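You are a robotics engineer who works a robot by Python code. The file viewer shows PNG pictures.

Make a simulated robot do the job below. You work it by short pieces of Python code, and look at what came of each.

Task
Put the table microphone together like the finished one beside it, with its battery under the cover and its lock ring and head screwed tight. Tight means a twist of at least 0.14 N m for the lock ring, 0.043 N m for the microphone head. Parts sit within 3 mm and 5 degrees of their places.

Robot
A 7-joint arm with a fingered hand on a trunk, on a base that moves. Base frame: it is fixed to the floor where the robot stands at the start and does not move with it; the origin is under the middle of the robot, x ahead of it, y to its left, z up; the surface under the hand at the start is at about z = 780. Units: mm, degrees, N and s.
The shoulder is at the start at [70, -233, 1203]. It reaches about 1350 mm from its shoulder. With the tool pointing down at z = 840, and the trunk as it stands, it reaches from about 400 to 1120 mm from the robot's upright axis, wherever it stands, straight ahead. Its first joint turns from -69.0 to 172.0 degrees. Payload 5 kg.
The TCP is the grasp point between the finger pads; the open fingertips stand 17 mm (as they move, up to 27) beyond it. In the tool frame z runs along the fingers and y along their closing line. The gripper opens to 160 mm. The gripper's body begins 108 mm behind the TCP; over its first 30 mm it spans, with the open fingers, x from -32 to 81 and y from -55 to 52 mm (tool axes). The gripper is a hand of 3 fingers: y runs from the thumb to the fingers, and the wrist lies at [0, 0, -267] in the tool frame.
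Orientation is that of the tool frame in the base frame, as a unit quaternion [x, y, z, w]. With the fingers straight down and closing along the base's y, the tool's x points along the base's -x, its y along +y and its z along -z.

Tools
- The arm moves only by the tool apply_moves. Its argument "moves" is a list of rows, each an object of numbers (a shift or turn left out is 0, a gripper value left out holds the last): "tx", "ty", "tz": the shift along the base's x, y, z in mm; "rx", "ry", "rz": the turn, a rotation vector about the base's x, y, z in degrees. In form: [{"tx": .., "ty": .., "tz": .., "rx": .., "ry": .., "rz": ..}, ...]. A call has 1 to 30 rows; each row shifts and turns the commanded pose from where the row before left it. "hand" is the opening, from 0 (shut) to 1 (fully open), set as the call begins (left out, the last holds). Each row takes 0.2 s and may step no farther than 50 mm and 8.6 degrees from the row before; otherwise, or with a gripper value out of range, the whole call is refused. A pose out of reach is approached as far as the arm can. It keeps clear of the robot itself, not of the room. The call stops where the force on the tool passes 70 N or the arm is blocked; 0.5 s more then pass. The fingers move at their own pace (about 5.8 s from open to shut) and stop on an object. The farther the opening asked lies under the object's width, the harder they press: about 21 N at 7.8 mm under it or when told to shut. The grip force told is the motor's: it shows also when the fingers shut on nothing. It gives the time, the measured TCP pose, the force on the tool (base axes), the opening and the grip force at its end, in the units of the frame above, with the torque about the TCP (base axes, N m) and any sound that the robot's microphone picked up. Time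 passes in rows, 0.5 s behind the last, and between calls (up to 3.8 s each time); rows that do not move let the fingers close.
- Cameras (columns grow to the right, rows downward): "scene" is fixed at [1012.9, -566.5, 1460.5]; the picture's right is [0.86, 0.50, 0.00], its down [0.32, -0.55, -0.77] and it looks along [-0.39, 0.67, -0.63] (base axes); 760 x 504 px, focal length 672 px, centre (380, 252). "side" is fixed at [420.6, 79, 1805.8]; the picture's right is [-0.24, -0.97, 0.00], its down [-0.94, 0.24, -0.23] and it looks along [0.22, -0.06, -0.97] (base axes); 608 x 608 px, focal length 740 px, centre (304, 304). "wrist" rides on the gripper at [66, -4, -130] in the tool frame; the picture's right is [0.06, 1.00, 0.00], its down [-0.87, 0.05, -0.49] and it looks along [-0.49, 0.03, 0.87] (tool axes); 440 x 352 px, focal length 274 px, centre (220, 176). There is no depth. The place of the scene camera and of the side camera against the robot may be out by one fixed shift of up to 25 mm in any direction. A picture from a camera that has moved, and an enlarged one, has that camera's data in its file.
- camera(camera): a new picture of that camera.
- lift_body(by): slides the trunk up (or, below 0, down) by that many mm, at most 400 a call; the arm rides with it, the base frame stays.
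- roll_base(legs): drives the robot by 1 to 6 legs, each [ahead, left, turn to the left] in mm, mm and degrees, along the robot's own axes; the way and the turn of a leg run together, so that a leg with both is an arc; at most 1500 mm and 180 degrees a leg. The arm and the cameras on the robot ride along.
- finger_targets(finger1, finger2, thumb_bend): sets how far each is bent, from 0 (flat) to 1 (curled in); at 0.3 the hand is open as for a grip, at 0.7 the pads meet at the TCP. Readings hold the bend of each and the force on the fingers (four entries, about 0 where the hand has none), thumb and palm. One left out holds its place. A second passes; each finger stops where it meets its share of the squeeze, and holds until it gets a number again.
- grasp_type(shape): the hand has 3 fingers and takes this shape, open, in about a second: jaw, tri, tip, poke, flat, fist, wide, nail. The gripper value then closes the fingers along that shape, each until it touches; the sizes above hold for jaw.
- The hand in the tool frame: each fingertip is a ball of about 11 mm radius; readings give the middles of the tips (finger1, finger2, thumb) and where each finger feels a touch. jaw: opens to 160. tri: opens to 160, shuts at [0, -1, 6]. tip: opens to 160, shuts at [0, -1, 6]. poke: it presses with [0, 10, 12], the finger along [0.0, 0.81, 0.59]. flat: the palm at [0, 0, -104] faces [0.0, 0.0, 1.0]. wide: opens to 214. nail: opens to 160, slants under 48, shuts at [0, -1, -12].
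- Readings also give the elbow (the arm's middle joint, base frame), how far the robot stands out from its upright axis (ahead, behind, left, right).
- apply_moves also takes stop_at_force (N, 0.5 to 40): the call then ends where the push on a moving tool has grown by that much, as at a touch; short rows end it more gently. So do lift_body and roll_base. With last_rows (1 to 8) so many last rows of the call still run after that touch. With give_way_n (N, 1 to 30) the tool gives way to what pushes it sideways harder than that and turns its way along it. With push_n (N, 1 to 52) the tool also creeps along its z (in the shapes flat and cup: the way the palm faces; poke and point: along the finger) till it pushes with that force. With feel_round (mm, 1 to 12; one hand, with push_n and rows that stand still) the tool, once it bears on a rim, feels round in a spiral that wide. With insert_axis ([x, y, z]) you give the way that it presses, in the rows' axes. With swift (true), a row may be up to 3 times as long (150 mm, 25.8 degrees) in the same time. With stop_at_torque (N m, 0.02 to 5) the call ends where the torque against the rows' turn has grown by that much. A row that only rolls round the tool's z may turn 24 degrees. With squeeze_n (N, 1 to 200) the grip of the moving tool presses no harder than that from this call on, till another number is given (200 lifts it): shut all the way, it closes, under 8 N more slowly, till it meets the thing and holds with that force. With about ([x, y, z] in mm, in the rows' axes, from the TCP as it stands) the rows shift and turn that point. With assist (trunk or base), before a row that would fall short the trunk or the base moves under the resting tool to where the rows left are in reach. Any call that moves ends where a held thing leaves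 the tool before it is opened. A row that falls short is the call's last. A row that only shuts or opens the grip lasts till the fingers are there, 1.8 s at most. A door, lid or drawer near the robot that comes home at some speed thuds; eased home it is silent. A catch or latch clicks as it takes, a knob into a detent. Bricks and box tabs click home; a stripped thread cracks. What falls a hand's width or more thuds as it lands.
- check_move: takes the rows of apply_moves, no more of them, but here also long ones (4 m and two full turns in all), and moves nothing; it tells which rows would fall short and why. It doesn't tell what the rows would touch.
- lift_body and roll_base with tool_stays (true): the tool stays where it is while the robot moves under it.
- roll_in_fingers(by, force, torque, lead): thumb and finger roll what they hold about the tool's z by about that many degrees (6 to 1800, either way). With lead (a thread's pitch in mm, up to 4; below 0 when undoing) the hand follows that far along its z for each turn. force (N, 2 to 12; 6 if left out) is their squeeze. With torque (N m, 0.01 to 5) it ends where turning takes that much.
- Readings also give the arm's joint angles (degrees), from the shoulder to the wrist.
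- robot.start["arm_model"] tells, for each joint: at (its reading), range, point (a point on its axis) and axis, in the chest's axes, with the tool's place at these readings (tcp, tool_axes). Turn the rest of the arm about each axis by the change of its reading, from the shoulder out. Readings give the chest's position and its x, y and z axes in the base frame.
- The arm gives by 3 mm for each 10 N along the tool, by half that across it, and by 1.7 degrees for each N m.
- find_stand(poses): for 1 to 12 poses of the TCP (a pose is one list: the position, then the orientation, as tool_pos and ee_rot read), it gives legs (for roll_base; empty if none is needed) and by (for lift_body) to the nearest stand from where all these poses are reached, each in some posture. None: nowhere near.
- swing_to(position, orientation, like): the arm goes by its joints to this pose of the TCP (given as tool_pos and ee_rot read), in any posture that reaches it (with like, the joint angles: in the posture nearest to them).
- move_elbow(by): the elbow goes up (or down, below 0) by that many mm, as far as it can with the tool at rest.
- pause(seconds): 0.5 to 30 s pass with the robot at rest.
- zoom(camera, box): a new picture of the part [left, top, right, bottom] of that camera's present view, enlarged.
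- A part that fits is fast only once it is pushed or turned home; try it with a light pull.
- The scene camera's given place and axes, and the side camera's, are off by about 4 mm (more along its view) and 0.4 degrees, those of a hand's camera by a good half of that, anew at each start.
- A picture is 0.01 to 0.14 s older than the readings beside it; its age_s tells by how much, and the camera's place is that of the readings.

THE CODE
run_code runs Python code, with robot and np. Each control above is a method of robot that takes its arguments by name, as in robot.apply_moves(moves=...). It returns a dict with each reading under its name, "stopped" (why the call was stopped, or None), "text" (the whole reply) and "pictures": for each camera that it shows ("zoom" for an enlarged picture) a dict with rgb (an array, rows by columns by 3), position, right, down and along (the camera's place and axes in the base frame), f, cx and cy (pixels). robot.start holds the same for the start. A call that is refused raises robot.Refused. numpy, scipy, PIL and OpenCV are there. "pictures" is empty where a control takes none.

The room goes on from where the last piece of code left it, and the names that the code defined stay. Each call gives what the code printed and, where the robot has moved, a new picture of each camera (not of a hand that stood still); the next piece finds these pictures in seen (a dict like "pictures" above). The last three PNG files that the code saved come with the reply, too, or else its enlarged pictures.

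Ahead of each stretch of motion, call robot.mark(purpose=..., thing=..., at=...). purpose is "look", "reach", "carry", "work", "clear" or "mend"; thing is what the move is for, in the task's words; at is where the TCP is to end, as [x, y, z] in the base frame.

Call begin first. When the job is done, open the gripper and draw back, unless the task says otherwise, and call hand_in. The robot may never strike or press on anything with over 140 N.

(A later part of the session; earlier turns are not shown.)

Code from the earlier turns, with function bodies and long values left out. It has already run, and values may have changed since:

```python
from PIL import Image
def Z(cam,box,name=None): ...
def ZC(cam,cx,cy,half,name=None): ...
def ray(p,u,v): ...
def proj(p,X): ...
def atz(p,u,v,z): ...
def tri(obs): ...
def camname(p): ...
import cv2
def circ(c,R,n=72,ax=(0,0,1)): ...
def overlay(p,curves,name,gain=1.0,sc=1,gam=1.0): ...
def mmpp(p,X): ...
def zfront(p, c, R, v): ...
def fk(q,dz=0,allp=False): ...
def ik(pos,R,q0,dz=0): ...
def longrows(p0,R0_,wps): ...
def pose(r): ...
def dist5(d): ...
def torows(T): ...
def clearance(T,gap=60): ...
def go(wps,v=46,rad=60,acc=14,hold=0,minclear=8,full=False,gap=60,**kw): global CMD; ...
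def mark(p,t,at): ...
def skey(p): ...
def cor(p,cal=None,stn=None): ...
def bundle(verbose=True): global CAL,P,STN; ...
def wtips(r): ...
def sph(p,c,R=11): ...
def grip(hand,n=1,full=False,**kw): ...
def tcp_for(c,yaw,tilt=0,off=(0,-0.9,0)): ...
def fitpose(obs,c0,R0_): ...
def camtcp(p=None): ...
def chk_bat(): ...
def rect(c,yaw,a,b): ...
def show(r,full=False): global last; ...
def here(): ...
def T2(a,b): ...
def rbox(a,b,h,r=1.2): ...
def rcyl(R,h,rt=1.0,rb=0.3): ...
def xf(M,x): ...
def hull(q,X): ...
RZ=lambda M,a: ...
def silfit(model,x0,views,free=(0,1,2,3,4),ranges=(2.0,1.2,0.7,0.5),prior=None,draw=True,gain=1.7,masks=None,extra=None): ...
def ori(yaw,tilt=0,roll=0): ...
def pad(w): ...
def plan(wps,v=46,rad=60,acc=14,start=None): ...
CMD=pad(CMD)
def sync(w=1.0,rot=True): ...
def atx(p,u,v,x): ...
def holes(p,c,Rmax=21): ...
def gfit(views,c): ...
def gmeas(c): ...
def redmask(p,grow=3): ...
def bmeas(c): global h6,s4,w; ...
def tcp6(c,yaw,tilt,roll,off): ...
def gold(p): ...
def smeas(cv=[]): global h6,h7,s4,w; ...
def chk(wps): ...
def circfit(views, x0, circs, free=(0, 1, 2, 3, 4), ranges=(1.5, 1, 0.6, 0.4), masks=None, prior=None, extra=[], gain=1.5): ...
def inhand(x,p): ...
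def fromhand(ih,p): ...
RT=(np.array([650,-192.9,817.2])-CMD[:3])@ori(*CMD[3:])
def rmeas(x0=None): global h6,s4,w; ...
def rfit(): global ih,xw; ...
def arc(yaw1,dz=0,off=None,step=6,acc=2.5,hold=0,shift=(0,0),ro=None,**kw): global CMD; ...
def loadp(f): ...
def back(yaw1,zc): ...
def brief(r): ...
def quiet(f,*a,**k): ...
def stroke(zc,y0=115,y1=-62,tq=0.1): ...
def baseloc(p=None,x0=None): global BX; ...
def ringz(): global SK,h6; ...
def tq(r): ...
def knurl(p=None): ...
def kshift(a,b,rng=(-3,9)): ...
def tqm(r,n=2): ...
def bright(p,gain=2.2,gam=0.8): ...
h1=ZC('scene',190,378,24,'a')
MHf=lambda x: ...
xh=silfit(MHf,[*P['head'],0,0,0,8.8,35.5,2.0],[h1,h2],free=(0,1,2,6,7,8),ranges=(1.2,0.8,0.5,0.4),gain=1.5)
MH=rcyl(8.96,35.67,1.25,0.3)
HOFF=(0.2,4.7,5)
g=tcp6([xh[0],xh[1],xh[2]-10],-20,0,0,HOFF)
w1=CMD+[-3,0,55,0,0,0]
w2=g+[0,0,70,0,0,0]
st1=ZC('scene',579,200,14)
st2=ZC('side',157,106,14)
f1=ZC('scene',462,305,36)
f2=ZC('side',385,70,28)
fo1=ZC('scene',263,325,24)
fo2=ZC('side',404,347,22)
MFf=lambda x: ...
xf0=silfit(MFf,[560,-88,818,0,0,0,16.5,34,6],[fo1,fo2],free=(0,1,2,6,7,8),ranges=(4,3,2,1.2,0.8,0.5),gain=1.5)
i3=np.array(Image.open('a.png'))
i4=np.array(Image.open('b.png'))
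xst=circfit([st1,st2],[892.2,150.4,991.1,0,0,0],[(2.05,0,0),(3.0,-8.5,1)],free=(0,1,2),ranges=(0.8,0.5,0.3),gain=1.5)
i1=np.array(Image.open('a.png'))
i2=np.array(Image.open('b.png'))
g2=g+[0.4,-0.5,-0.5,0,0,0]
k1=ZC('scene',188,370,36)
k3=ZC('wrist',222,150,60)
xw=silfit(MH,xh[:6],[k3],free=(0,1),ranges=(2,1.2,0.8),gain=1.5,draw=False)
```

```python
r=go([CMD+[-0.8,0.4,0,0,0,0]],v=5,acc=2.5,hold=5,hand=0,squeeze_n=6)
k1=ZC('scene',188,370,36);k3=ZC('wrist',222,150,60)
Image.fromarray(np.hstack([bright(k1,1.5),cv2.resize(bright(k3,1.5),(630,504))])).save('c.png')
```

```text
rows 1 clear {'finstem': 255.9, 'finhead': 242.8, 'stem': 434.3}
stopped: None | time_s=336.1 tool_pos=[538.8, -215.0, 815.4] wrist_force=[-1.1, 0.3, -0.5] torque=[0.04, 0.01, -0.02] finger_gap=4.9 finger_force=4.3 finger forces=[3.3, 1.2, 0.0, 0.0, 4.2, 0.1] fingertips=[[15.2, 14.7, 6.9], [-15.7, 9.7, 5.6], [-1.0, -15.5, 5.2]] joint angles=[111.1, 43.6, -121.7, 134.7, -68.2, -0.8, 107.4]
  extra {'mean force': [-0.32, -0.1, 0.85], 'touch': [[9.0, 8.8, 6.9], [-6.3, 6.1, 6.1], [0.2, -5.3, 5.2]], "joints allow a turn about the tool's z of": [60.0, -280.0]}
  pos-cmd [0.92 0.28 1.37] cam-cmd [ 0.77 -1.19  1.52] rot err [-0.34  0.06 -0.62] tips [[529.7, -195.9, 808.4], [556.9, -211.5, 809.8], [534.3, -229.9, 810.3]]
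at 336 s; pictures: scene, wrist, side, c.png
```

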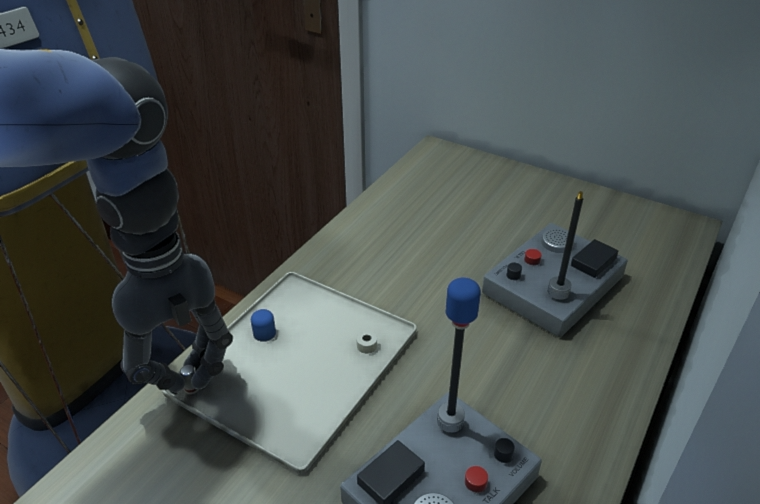

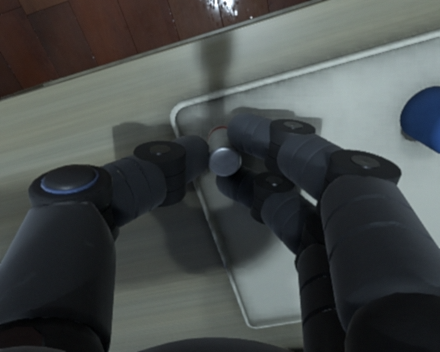

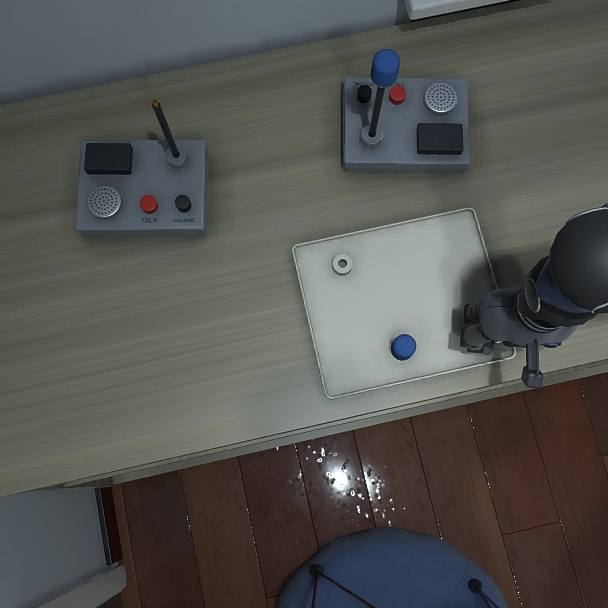

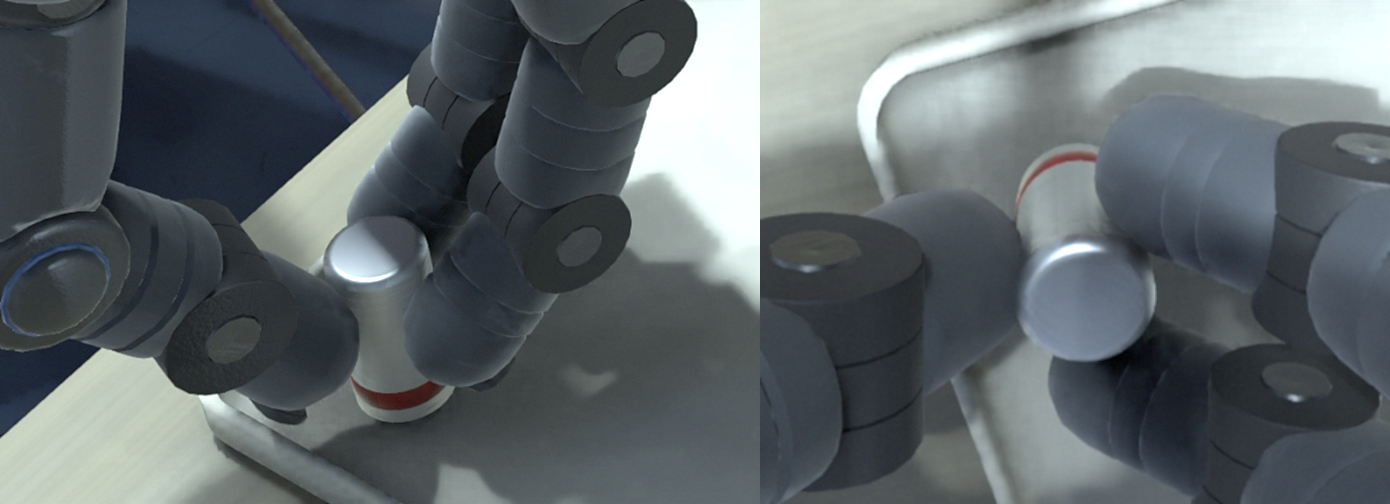

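```python
ST=xst[:3].copy()
HT=(1.2,3.5,-3.8)
t=tcp6([ST[0],ST[1],ST[2]+9+35.67],-20,0,0,HT)
mark('carry','microphone head',t)
w1=CMD+[0,0,110,0,0,0];w2=t+[-12,-12,32,0,0,0]
r=go([w1,w2,t],v=40,rad=50,acc=6,gap=10,minclear=0)
k1=ZC('scene',583,182,30,'a');k2=ZC('side',152,92,30,'b');k3=ZC('wrist',222,140,60,'c')
```

```text
rows 23 clear {'finstem': 113.3, 'finhead': 90.3, 'stem': 8.0}
stopped: None | time_s=341.6 tool_pos=[893.2, 145.6, 1032.8] wrist_force=[0.7, 0.2, -0.7] torque=[-0.01, -0.01, 0.03] finger_gap=5.0 finger_force=5.7 finger forces=[4.6, 1.6, 0.0, 0.1, 5.7, 0.0] fingertips=[[14.5, 14.3, 5.7], [-15.7, 9.7, 5.6], [-1.0, -15.5, 5.2]] joint angles=[118.0, -4.6, -121.0, 63.8, -73.1, 39.0, 87.1]
  extra {'touch': [[8.8, 9.8, 6.3], [-7.0, 5.7, 6.0], [1.1, -4.8, 5.0]], "joints allow a turn about the tool's z of": [90.0, -280.0]}
  pos-cmd [ 1.01 -1.16  0.83] cam-cmd [ 1.65 -1.03  0.98] rot err [-0.34  0.06 -0.62] tips [[884.7, 164.1, 1027.0], [911.3, 149.1, 1027.2], [888.7, 130.7, 1027.7]]
at 342 s; pictures: scene, wrist, side, a.png, b.png, c.png
```

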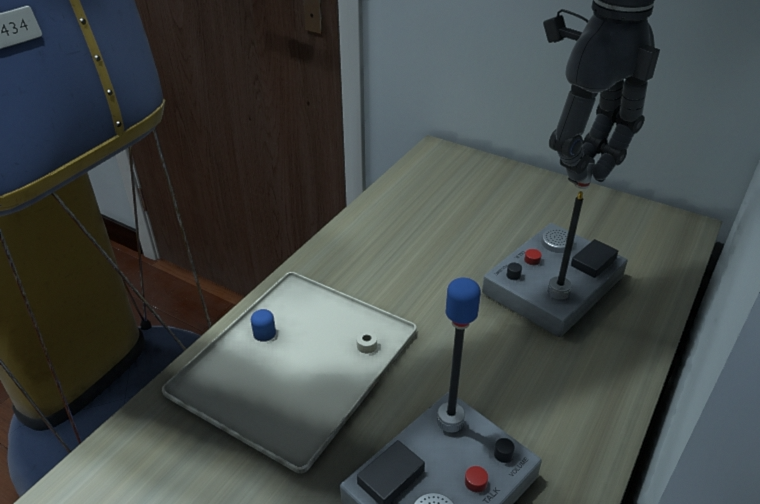

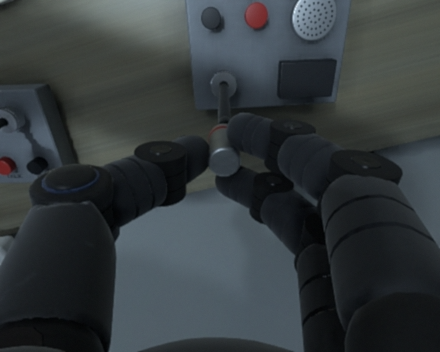

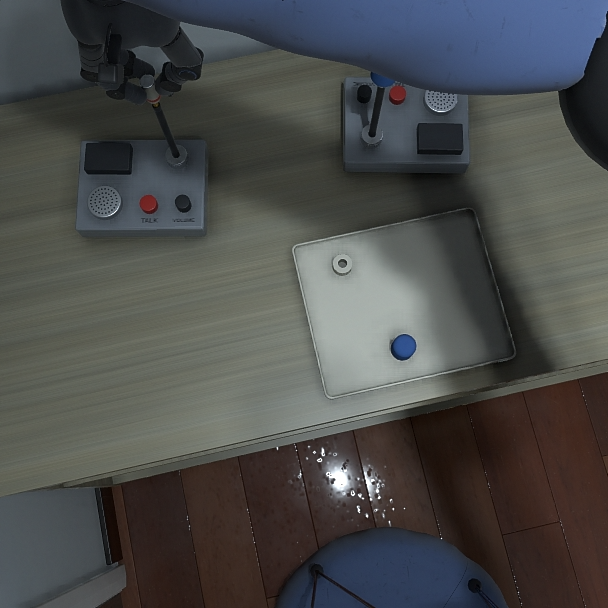

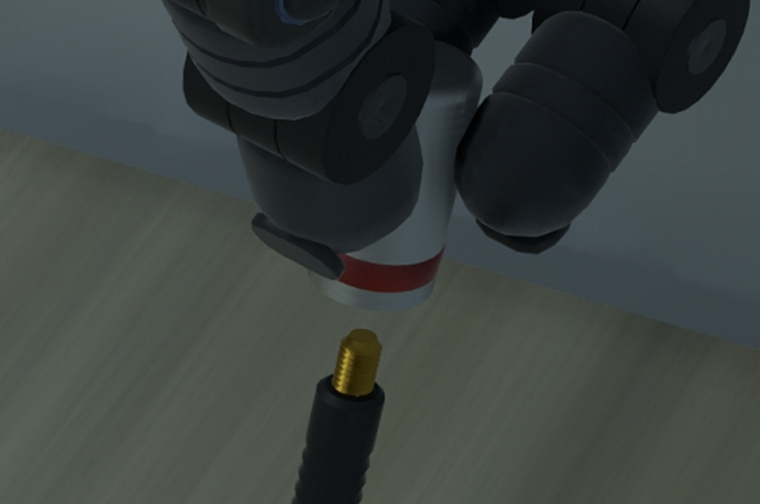

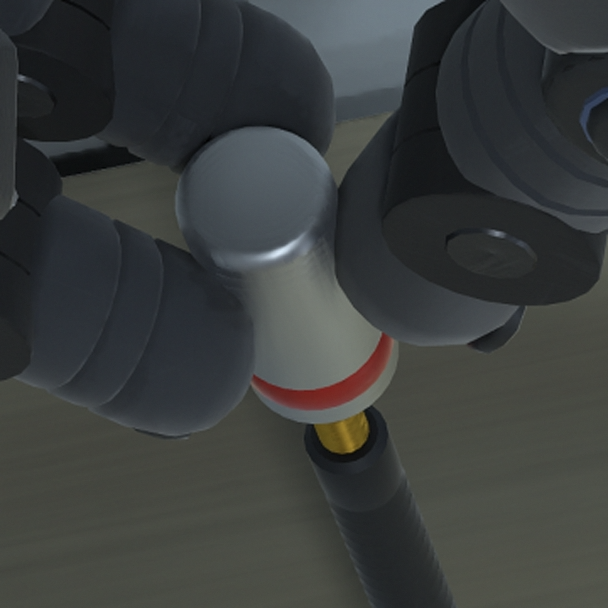

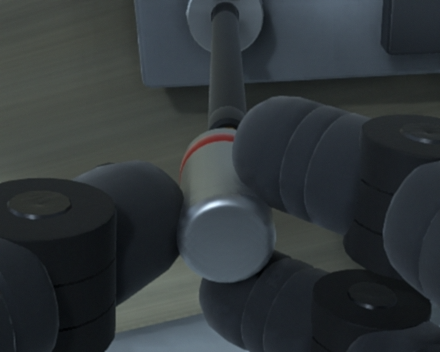

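```python
b1=circfit([h1],[xh[0],xh[1],xh[2]-33,0,0,0],[(9.05,0,1)],free=(2,),ranges=(1,0.5,0.3));b2=circfit([h1],[xh[0],xh[1],xh[2]-28,0,0,0],[(9.05,0,1)],free=(2,),ranges=(1,0.5,0.3))
ZB1,ZB2=b1[2]-xh[2],b2[2]-xh[2];print(ZB1,ZB2)
c0=here()+ori(*CMD[3:])@np.array(HT);print(c0)
x=silfit(MH,[*c0,0,0,0],[k1,k2],ranges=(2,1.2,0.7,0.4),gain=2.0,prior=[3,3,3,3,3,3],masks=[lambda u,v:((v>283))|((u>430)&(v>190))|((v<100)&(u>440)),lambda u,v:((v>345)&(u>258))|(v<250)])
i1=np.array(Image.open('a.png'));i2=np.array(Image.open('b.png'))
print('bottom',xf(np.array([[0,0,-35.67]]),x))
xb=circfit([k1,k2],x,[(9.05,ZB1,1),(9.05,ZB2,1)],free=(0,1,2),ranges=(0.8,0.5,0.3),masks=[lambda u,v:u>348,lambda u,v:(u>256)&(v>342)],gain=2.0)
print('bottom',xf(np.array([[0,0,-35.67]]),xb),ST)
Image.fromarray(np.hstack([i1,cv2.resize(i2,(504,504))])).save('c.png')
```

```text
cfit [ 539.69 -210.69  787.43    0.      0.      0.  ] [27] 0.023
cfit [ 539.69 -210.69  791.94    0.      0.      0.  ] [31] 0.029
-32.1015213070649 -27.591345258602814
[ 893.59  149.36 1036.67]
fit [ 891.74  149.98 1037.32   -0.98    0.47    0.  ] n [61, 76] med 0.048
bottom [[ 891.45  149.36 1001.66]]
cfit [ 891.91  149.97 1037.27   -0.98    0.47    0.  ] [17, 19, 23, 19] 0.039
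bottom [[ 891.62  149.36 1001.6 ]] [892.26 150.46 991.1 ]
at 342 s; pictures: a.png, b.png, c.png
```

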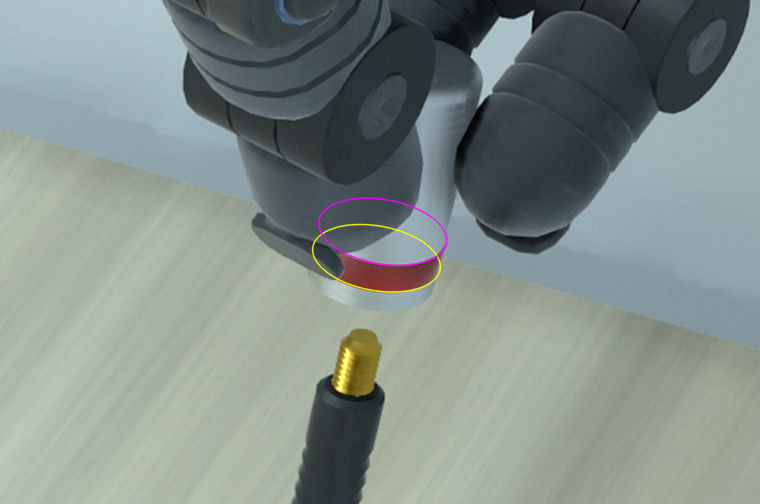

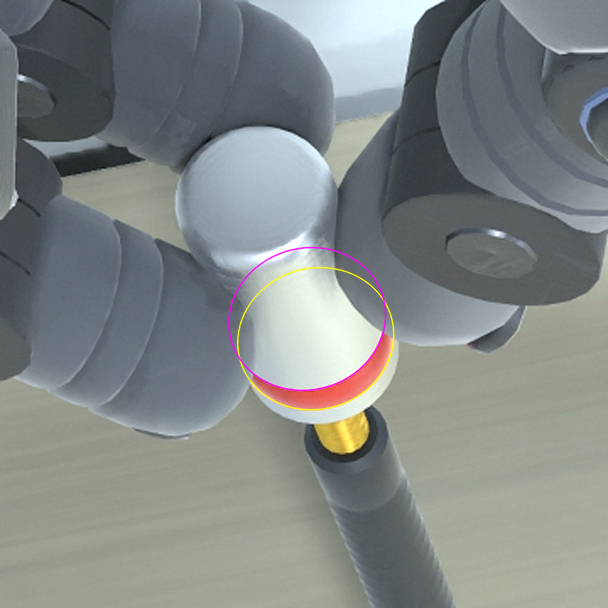

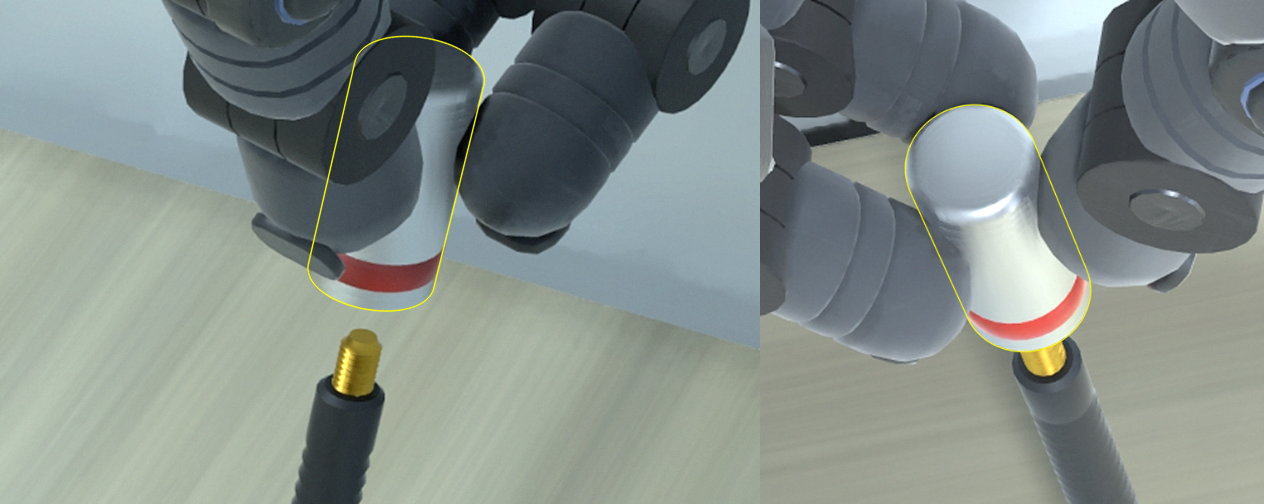

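```python
def hfit(x0,draw=True):
    global k1,k2
    k1=ZC('scene',583,182,30);k2=ZC('side',152,92,30)
    def red(p):
        I=p['rgb'].astype(float);m=(I[...,0]>1.45*I[...,1])&(I[...,0]>25)&(I[...,1]<1.6*I[...,2]+4)
        m=cv2.morphologyEx(m.astype(np.uint8),cv2.MORPH_OPEN,np.ones((3,3),np.uint8))
        m=cv2.dilate(m,np.ones((7,3),np.uint8))>0
        return lambda u,v:m[np.clip(v.astype(int),0,m.shape[0]-1),np.clip(u.astype(int),0,m.shape[1]-1)]
    x=circfit([k1,k2],x0,[(9.05,ZB1,1),(9.05,ZB2,1)],free=(0,1,2),ranges=(1.5,1.0,0.6,0.3),masks=[red(k1),red(k2)],gain=2.0,prior=[3,3,3,3,3,3])
    i1=np.array(Image.open('a.png'));i2=np.array(Image.open('b.png'))
    import os;os.remove('a.png');os.remove('b.png')
    Image.fromarray(np.hstack([i1,cv2.resize(i2,(504,504))])).save('c.png')
    print('bottom-stud',xf(np.array([[0,0,-35.67]]),x)[0]-ST,'top',x[2]);return x
d=np.array([0.6,0.9,-9.3,0,0,0])
r=quiet(go,[CMD+d],v=4,acc=2,gap=10,minclear=-10)
xb=hfit(xb+d)
```

```text
None None F [0.7, 0.6, -1.3] T [0.03, -0.01, -0.01] ff [4.7, 1.7, 0.0, 0.0, 5.8, 0.0] pos-cmd [-0.79 -1.26  0.23] tipz [np.float64(1017.1), np.float64(1017.3), np.float64(1017.8)]
cfit [ 892.28  151.27 1027.99   -0.98    0.47    0.  ] [17, 18, 25, 21] 0.05
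bottom-stud [-0.28  0.2   1.22] top 1027.9860344713977
at 343 s; pictures: scene, wrist, side, c.png
```

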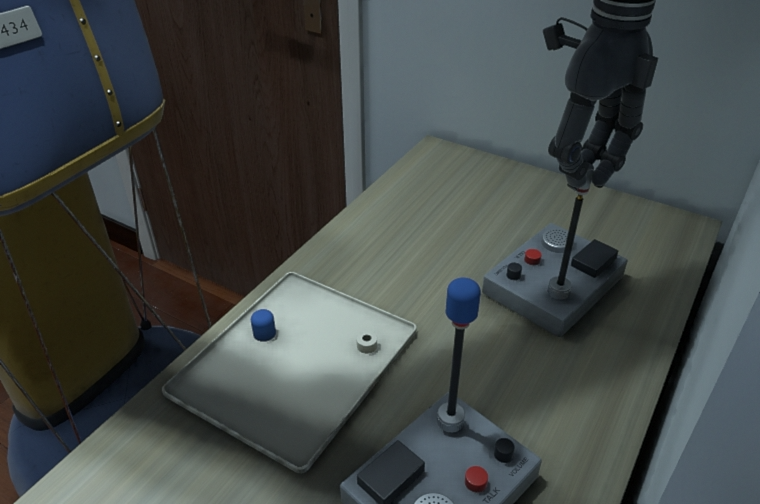

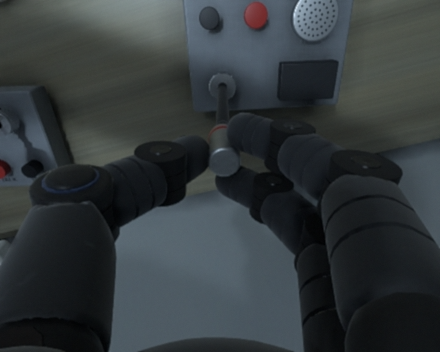

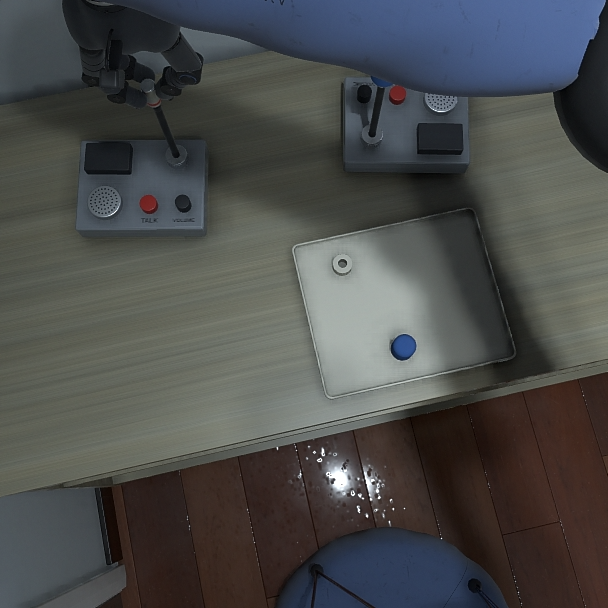

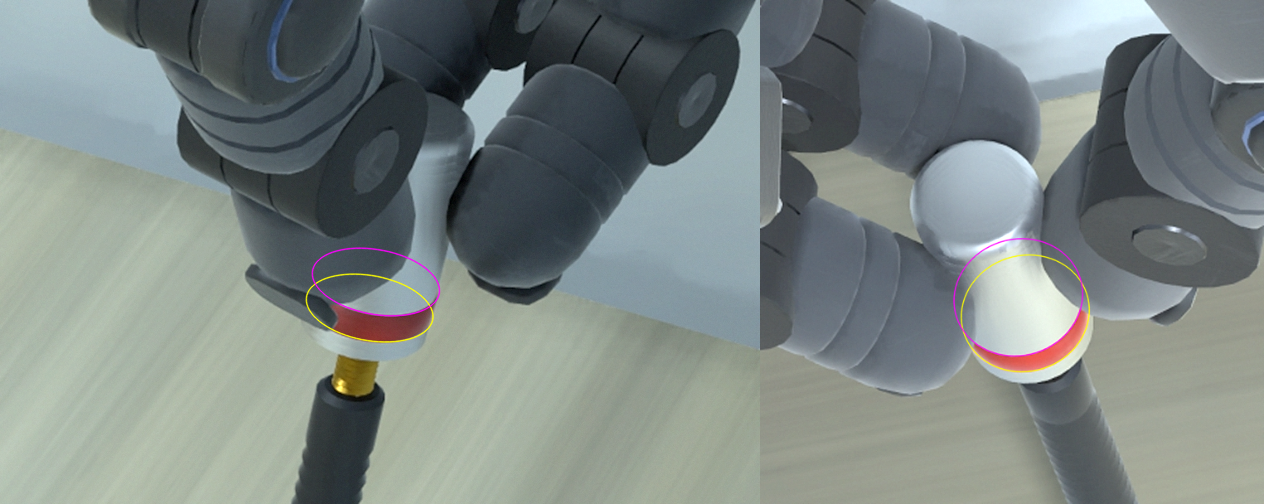

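```python
C0=CMD.copy();z0=xb[2]
d=np.array([0.15,-0.15,-8.0,0,0,0])
r=go([CMD+d],v=0.8,acc=0.8,gap=10,minclear=-20,stop_at_force=2.0,hold=2)
xb=hfit(np.r_[xb[:2],z0+here()[2]-C0[2]-0.8,xb[3:]])
```

```text
rows 11 clear {'finstem': 206.6, 'finhead': 188.9, 'stem': -5.0}
stopped: stopped in row 10: the force on the tool changed by as much as was asked; the commanded pose now lies on the row's line, as far along as the tool got | time_s=345.4 tool_pos=[893.2, 146.4, 1016.7] wrist_force=[-0.5, -2.2, 1.2] torque=[0.0, -0.01, -0.03] finger_gap=4.4 finger_force=4.6 finger forces=[3.5, 1.5, 0.0, 0.0, 5.8, 0.0] fingertips=[[14.9, 13.3, 7.7], [-15.7, 9.7, 5.6], [-0.8, -15.4, 5.0]] joint angles=[117.3, -4.7, -121.5, 64.4, -71.7, 38.3, 88.3]
  extra {'touch': [[9.0, 7.5, 7.4], [-7.4, 5.7, 5.6], [0.6, -6.3, 5.0]], "joints allow a turn about the tool's z of": [90.0, -280.0]}
  pos-cmd [ 0.26 -1.11  2.03] cam-cmd [0.7  0.22 0.88] rot err [-0.34  0.06 -0.62] tips [[883.9, 164.0, 1008.9], [911.3, 149.9, 1011.1], [888.5, 131.7, 1011.8]]
cfit [ 892.54  151.09 1020.71   -0.98    0.47    0.  ] [17, 16, 22, 21] 0.047
bottom-stud [-0.01  0.02 -6.06] top 1020.7050914933405
at 345 s; pictures: scene, wrist, side, c.png
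```

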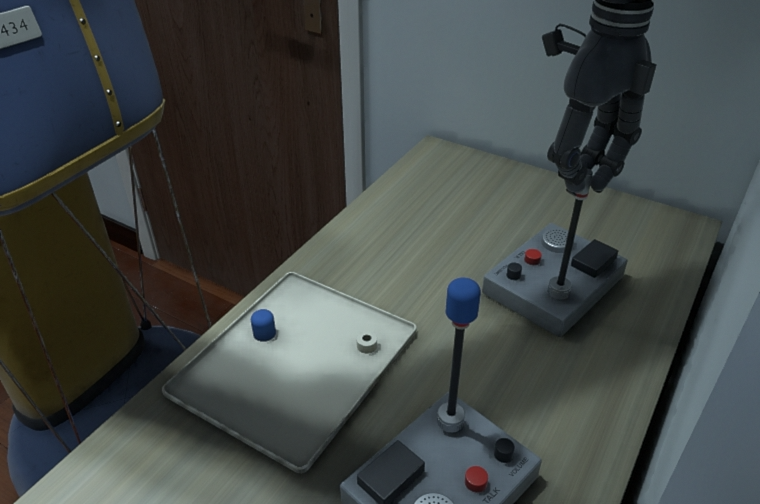

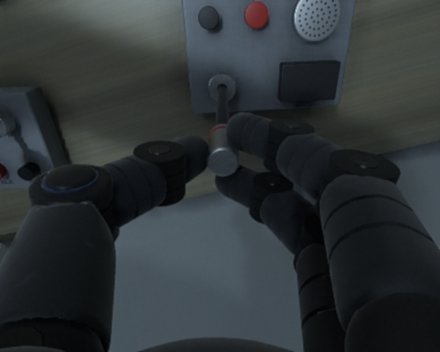

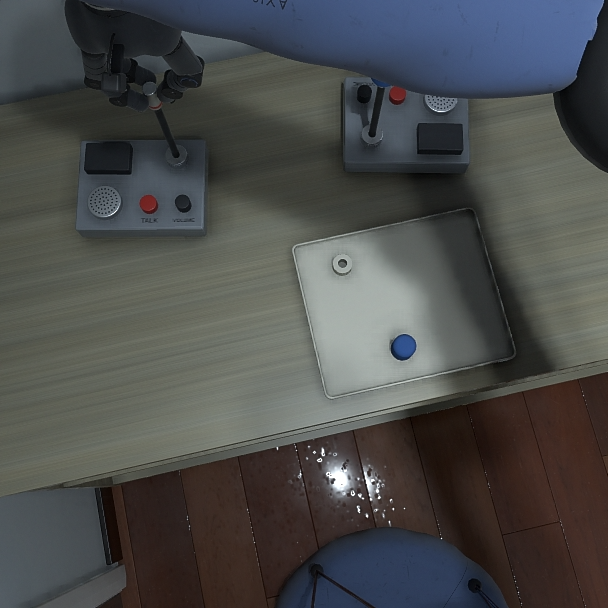

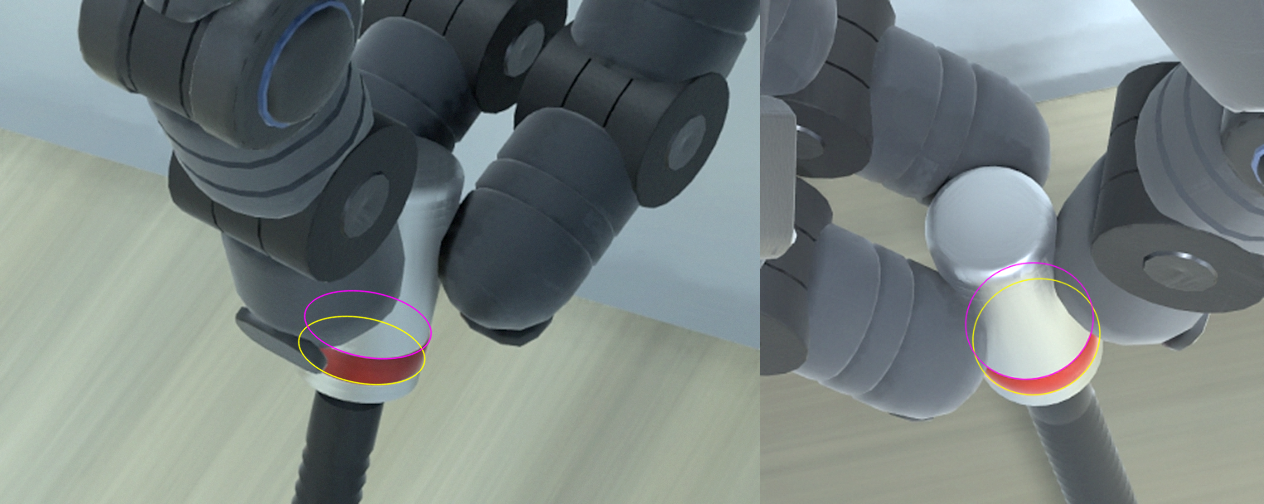

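```python
x=silfit(MH,xb,[k1,k2],ranges=(1.0,0.7,0.4),gain=2.0,prior=[3,3,3,3,3,3],masks=[lambda u,v:((v>378))|((u>410)&(v>290))|((v<195)&(u>420)),lambda u,v:((v>415)&(u>280))|(v<315)],draw=False)
print('bottom',xf(np.array([[0,0,-35.67]]),x)-ST)
r=robot.pause(seconds=1.0);show(r)
print(CMD,RT)
```

```text
fit [ 892.16  150.77 1020.81   -0.2     0.02    0.  ] n [63, 76] med 0.049
bottom [[-0.12  0.19 -5.96]]
stopped: None | time_s=346.4 tool_pos=[893.2, 146.6, 1016.6] wrist_force=[0.3, -3.1, 0.4] torque=[-0.03, -0.02, -0.03] finger_gap=4.3 finger_force=6.1 finger forces=[3.8, 1.8, 0.0, 0.0, 6.2, 0.0] fingertips=[[14.9, 13.3, 7.7], [-15.1, 8.5, 5.7], [-0.8, -15.4, 5.0]] joint angles=[117.3, -4.7, -121.5, 64.4, -71.7, 38.3, 88.3]
  extra {'mean force': [0.72, -2.14, 0.43], 'touch': [[8.9, 8.1, 6.9], [-7.0, 4.7, 6.4], [0.6, -6.6, 4.4]]}
  pos-cmd [ 0.26 -0.91  1.93] cam-cmd [0.7  0.32 0.88] rot err [-0.34  0.06 -0.62] tips [[883.9, 164.2, 1008.8], [910.3, 149.2, 1010.9], [888.5, 131.9, 1011.7]]
[ 892.94  147.51 1014.67  -20.      0.      0.  ] [7.65 3.   5.04]
at 346 s; pictures: scene, wrist, side
```

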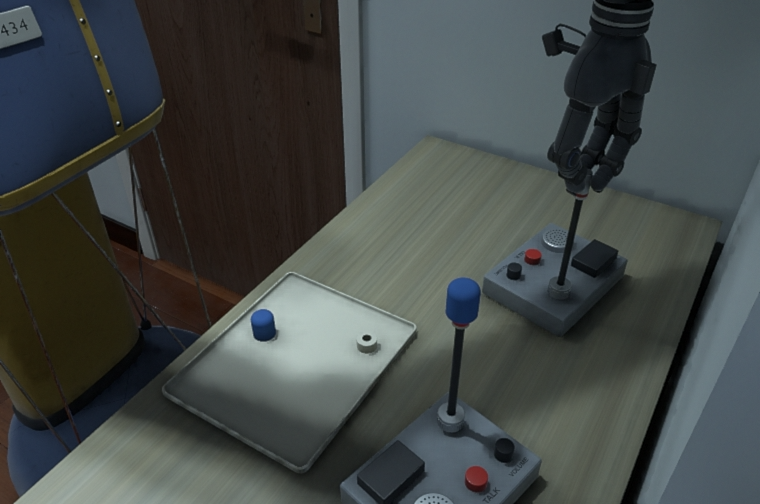

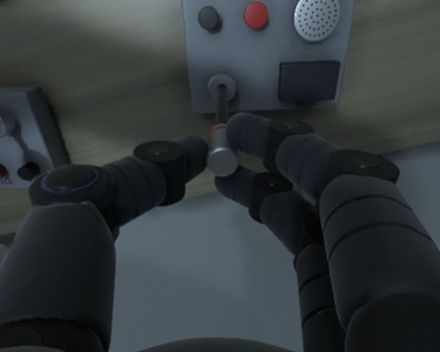

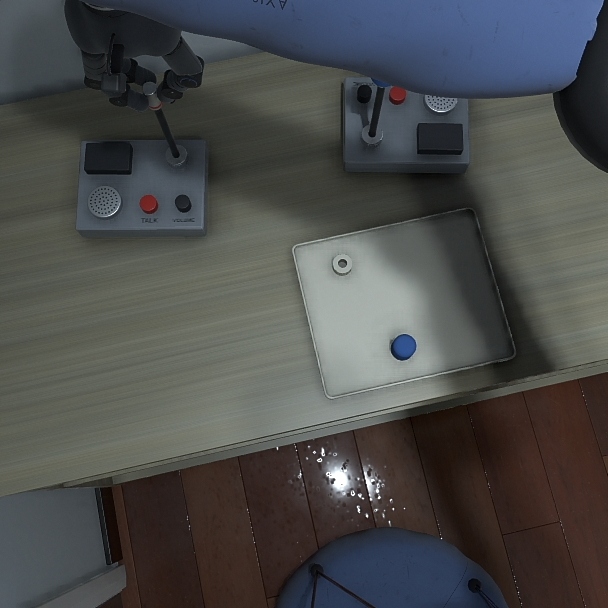

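```python
CMD[2]=C0[2]-7.0
HT=np.array([1.5,3.1,5.5])
mark('work','microphone head',CMD)
try: r=arc(-160,dz=-0.6,off=HT,step=12,acc=4,hold=2,shift=(0.15,-0.45),stop_at_torque=0.07)
except robot.Refused as e:
    print('refused',e);r=arc(-160,dz=-0.6,off=HT,step=8.4,acc=4,hold=2,shift=(0.15,-0.45),stop_at_torque=0.07)
xb=hfit(np.r_[ST[:2],1020.4,0,0,0])
```

```text
stopped: None | time_s=348.9 tool_pos=[888.5, 150.8, 1016.7] wrist_force=[-0.5, -1.0, -0.4] torque=[-0.01, -0.01, -0.02] finger_gap=3.6 finger_force=4.7 finger forces=[4.2, 2.3, 0.0, 0.0, 5.4, 0.0] fingertips=[[14.9, 13.3, 7.7], [-14.7, 9.9, 7.1], [0.9, -14.5, 5.4]] joint angles=[111.2, -2.6, -108.8, 61.0, -83.5, 27.9, 173.6]
  extra {'touch': [[8.7, 8.2, 7.2], [-7.7, 6.4, 6.2], [1.3, -6.4, 5.1]], 'out of reach, approached as far as the arm can': 'row 10 (row 10: joint 5, 7 at its end (1 is at the shoulder); short by 1.0 mm and 7.0 degrees)', "joints allow a turn about the tool's z of": [0.0, -360.0]}
  pos-cmd [-1.77 -2.08  1.63] cam-cmd [-0.63 -3.35  2.06] rot err [ 0.05  0.37 48.14] tips [[906.3, 159.7, 1008.9], [892.2, 133.5, 1009.6], [875.3, 157.0, 1011.4]]
cfit [ 892.26  150.96 1020.25    0.      0.      0.  ] [25, 12, 11, 10] 0.063
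bottom-stud [-0.01  0.5  -6.52] top 1020.2507720471901
at 349 s; pictures: scene, wrist, side, c.png
```

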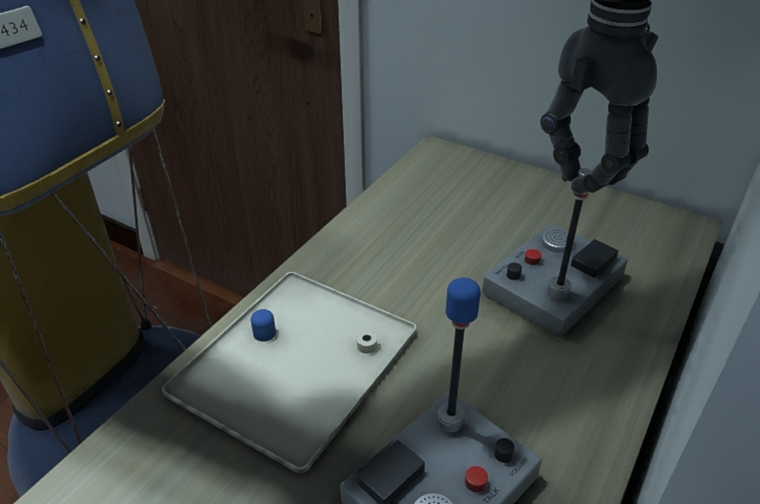

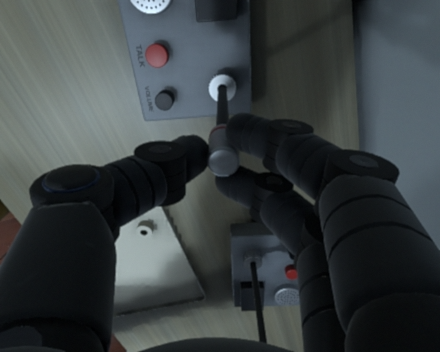

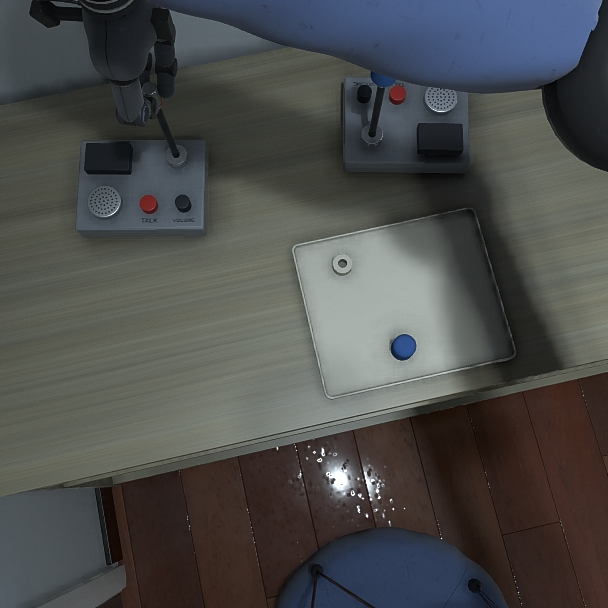

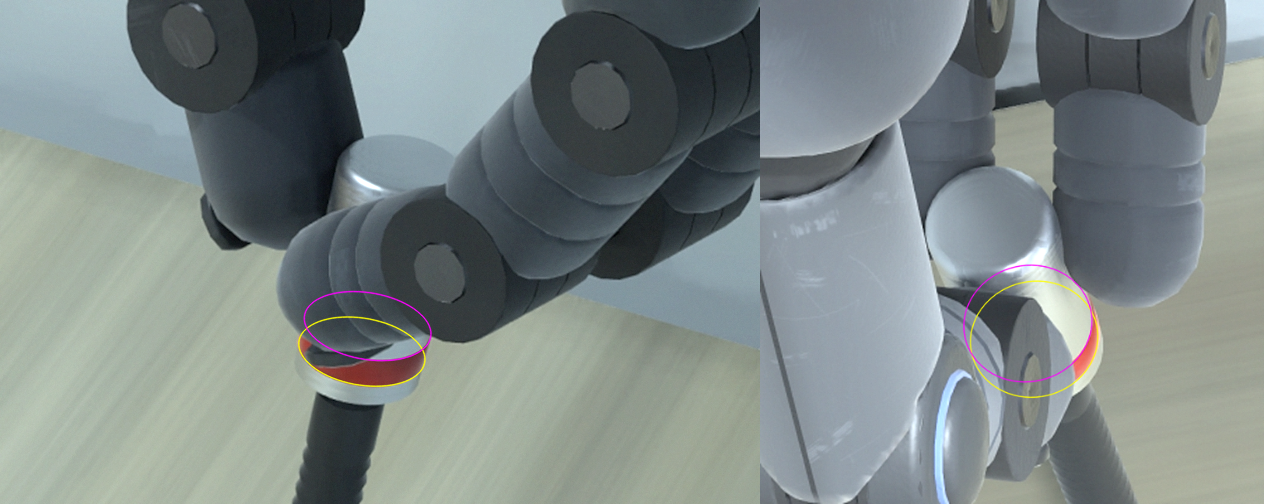

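```python
print(last['text'])
print(robot.check_move(moves=[{'tx':0}])['text'])
print(np.round(wtips(last),1))
print(robot.check_move(moves=[{'rz':20}]*19)['text'])
```

```text
time_s: 348.9
tool_pos: [888.5, 150.8, 1016.7]
ee_rot: [0.828, 0.56, -0.003, -0.001]
wrist_force: [-0.5, -1.0, -0.4]
torque: [-0.01, -0.01, -0.02]
finger_gap: 3.6
finger_force: 4.7
shape: jaw
bend: [0.68, 0.7, 0.69]
finger forces: [4.2, 2.3, 0.0, 0.0, 5.4, 0.0]
fingertips: [[14.9, 13.3, 7.7], [-14.7, 9.9, 7.1], [0.9, -14.5, 5.4]]
touch: [[8.7, 8.2, 7.2], [-7.7, 6.4, 6.2], [1.3, -6.4, 5.1]]
joint angles: [111.2, -2.6, -108.8, 61.0, -83.5, 27.9, 173.6]
elbow: [596.9, -170.9, 1396.9]
out of reach, approached as far as the arm can: row 10 (row 10: joint 5, 7 at its end (1 is at the shoulder); short by 1.0 mm and 7.0 degrees)
joints allow a turn about the tool's z of: [0.0, -360.0]
trunk travel left (down, up): [-597.0, 343.0]
robot x, y, heading: [0.1, -0.9, -0.2]
stands out: [960.0, 280.0, 280.0, 307.0]
chest position: [6.2, -2.2, 1206.2]
chest axes: [[1.0, 0.0, -0.0054], [0.0, 1.0, 0.0011], [0.0054, -0.0011, 1.0]]
every row is in reach
fingertips at the last pose, as now bent (base frame): [[908.0, 159.0, 1009.0], [893.0, 133.0, 1010.0], [876.0, 156.0, 1012.0]]
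[[ 906.3  159.7 1008.9]
 [ 892.2  133.5 1009.6]
 [ 875.3  157.  1011.4]]
every row is in reach
fingertips at the last pose, as now bent (base frame): [[904.0, 165.0, 1009.0], [899.0, 135.0, 1010.0], [875.0, 151.0, 1012.0]]
at 349 s; pictures: scene, wrist, side
```

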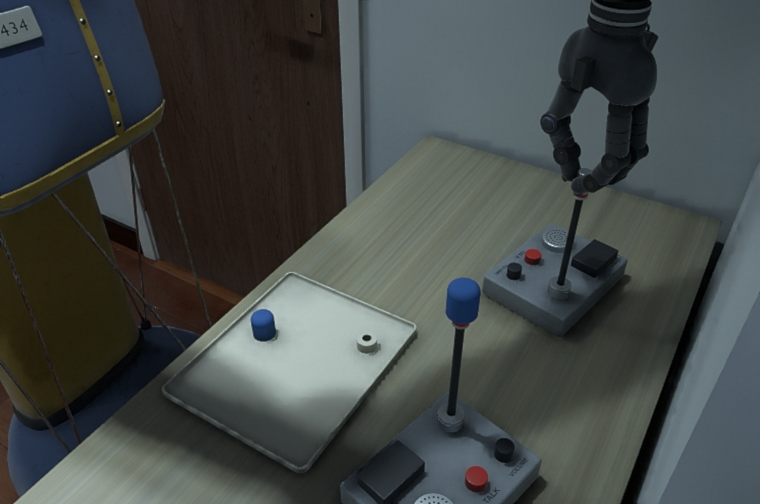

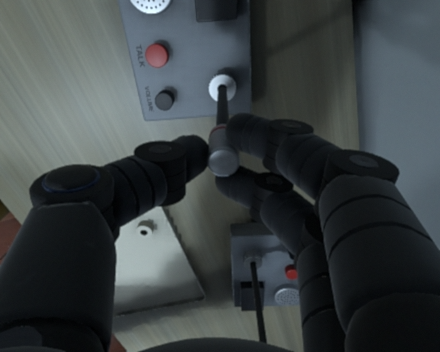

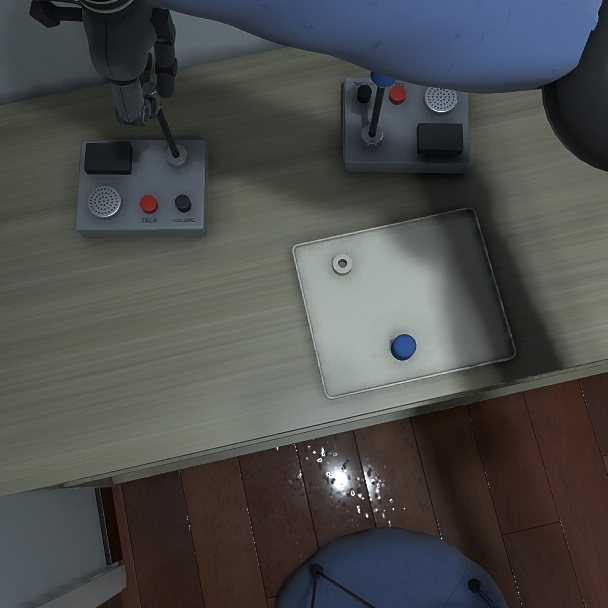

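```python
CMD[:]=tcp6([892.6,150.5,1011.3],-111.3,0,0,HT)
HC=np.array([0.3,4.2,5.5])
def axis(off): return CMD[:3]+ori(*CMD[3:])@off
r=quiet(grip,22/160,1)
sh=np.array([892.4,150.5])-axis(HC)[:2]
r=quiet(arc,243,dz=-1.5,off=HC,step=20,acc=6,shift=sh)
print(last['text'].split('joint angles')[1][:160])
xb=hfit(np.r_[ST[:2],1020.4,0,0,0])
k3=ZC('wrist',222,140,60,'b')
print('head in tool (readings)',ori(*CMD[3:]).T@(np.r_[ST[:2],xb[2]]-here()))
```

```text
None None F [0.0, -0.3, 0.7] T [-0.02, -0.05, 0.0] ff [0.0, 0.0, 0.1, 0.0, 0.1, 0.0] pos-cmd [-0.27  0.57 -0.1 ] tipz [np.float64(1009.4), np.float64(1010.5), np.float64(1011.6)]
    None None F [-0.4, 0.1, 0.0] T [-0.03, 0.0, 0.01] ff [0.1, 0.1, 0.0, 0.0, 0.0, 0.0] pos-cmd [ 0.08 -0.54 -0.4 ] tipz [np.float64(1008.5), np.float64(1008.7), np.float64(1009.8)]
: [129.2, -11.9, -146.7, 72.9, -32.0, 53.5, -148.8]
elbow: [513.7, -98.1, 1524.2]
joints allow a turn about the tool's z of: [350.0, -20.0]
trunk travel left (d
cfit [ 892.5   150.59 1020.18    0.      0.      0.  ] [13, 7, 20, 18] 0.052
bottom-stud [ 0.24  0.13 -6.6 ] top 1020.176754332798
head in tool (readings) [ 0.81  3.86 -6.02]
at 355 s; pictures: scene, wrist, side, c.png, b.png
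```

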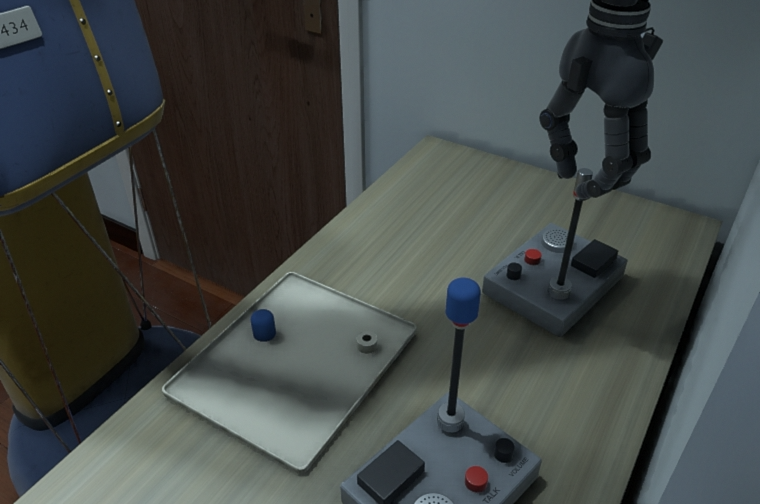

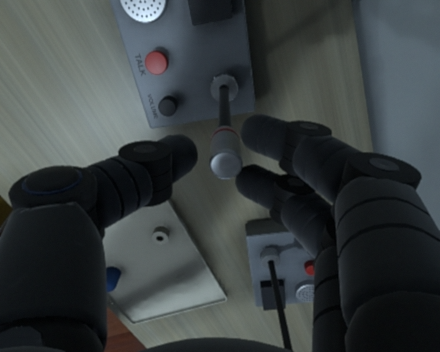

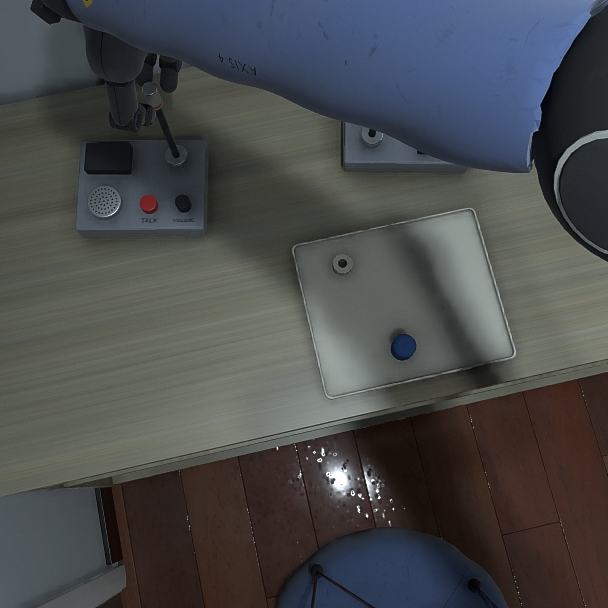

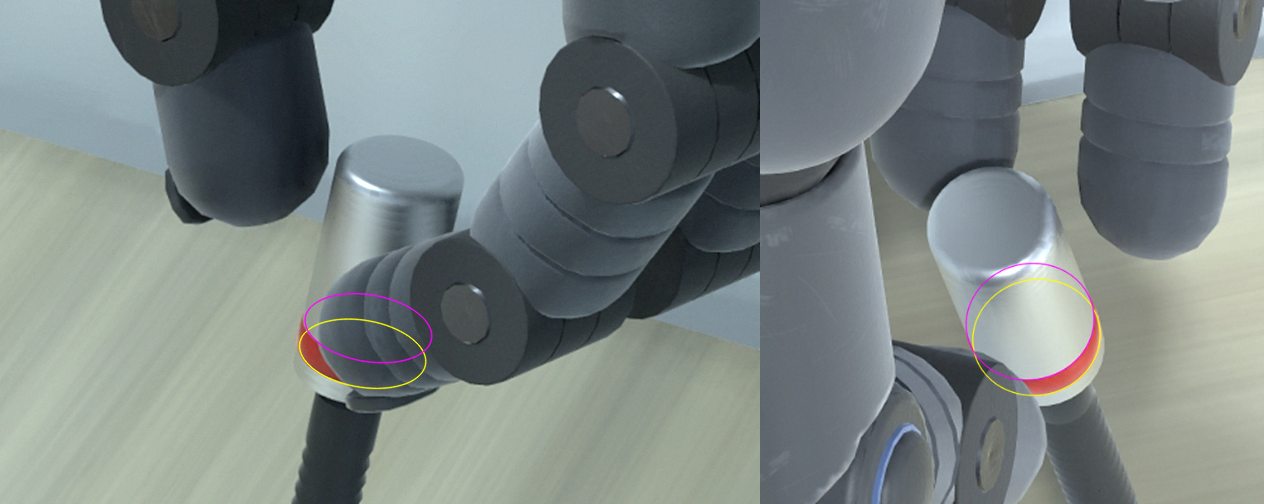

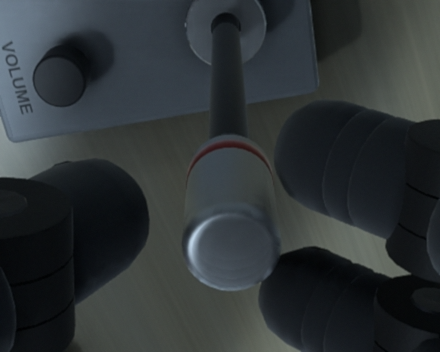

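```python
def htop(z0,draw=False):
    global k1,k2
    k1=ZC('scene',583,184,20);k2=ZC('side',152,96,20)
    x=silfit(MH,[ST[0],ST[1],z0,0,0,0],[k1,k2],free=(0,1,2),ranges=(1.2,0.8,0.5,0.3),gain=2.0,prior=[2,2,3,3,3,3],draw=True)
    i1=np.array(Image.open('a.png'));i2=np.array(Image.open('b.png'))
    import os;os.remove('a.png');os.remove('b.png')
    Image.fromarray(np.hstack([i1,cv2.resize(i2,(504,504))])).save('c.png');return x
x=htop(1020.4)
r=grip(0,6,squeeze_n=6)
x=htop(1020.4)
```

```text
fit [ 892.17  150.48 1020.57    0.      0.      0.  ] n [107, 110] med 0.055
stopped: None | time_s=357.3 tool_pos=[888.6, 151.8, 1014.8] wrist_force=[0.3, 0.2, -0.6] torque=[0.0, 0.01, -0.07] finger_gap=7.9 finger_force=4.3 finger forces=[2.2, 1.3, 0.1, 0.0, 3.1, 0.0] fingertips=[[15.5, 15.0, 6.0], [-14.4, 13.6, 6.8], [-0.4, -12.9, 5.1]] joint angles=[129.2, -11.9, -146.7, 72.9, -32.0, 53.5, -148.6]
  extra {'mean force': [0.25, 0.05, 0.03], 'touch': [[8.5, 10.7, 5.6], [-7.4, 7.6, 4.9], [1.2, -4.0, 4.6]], "joints allow a turn about the tool's z of": [350.0, -20.0]}
  pos-cmd [ 0.08 -0.34 -0.5 ] cam-cmd [-0.01 -0.67 -2.  ] rot err [ 0.11  0.47 -0.48] tips [[909.0, 158.6, 1008.6], [894.0, 132.8, 1007.9], [876.9, 157.4, 1009.8]]
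fit [ 892.21  150.49 1020.52    0.      0.      0.  ] n [97, 93] med 0.06
at 357 s; pictures: scene, wrist, side, c.png
```

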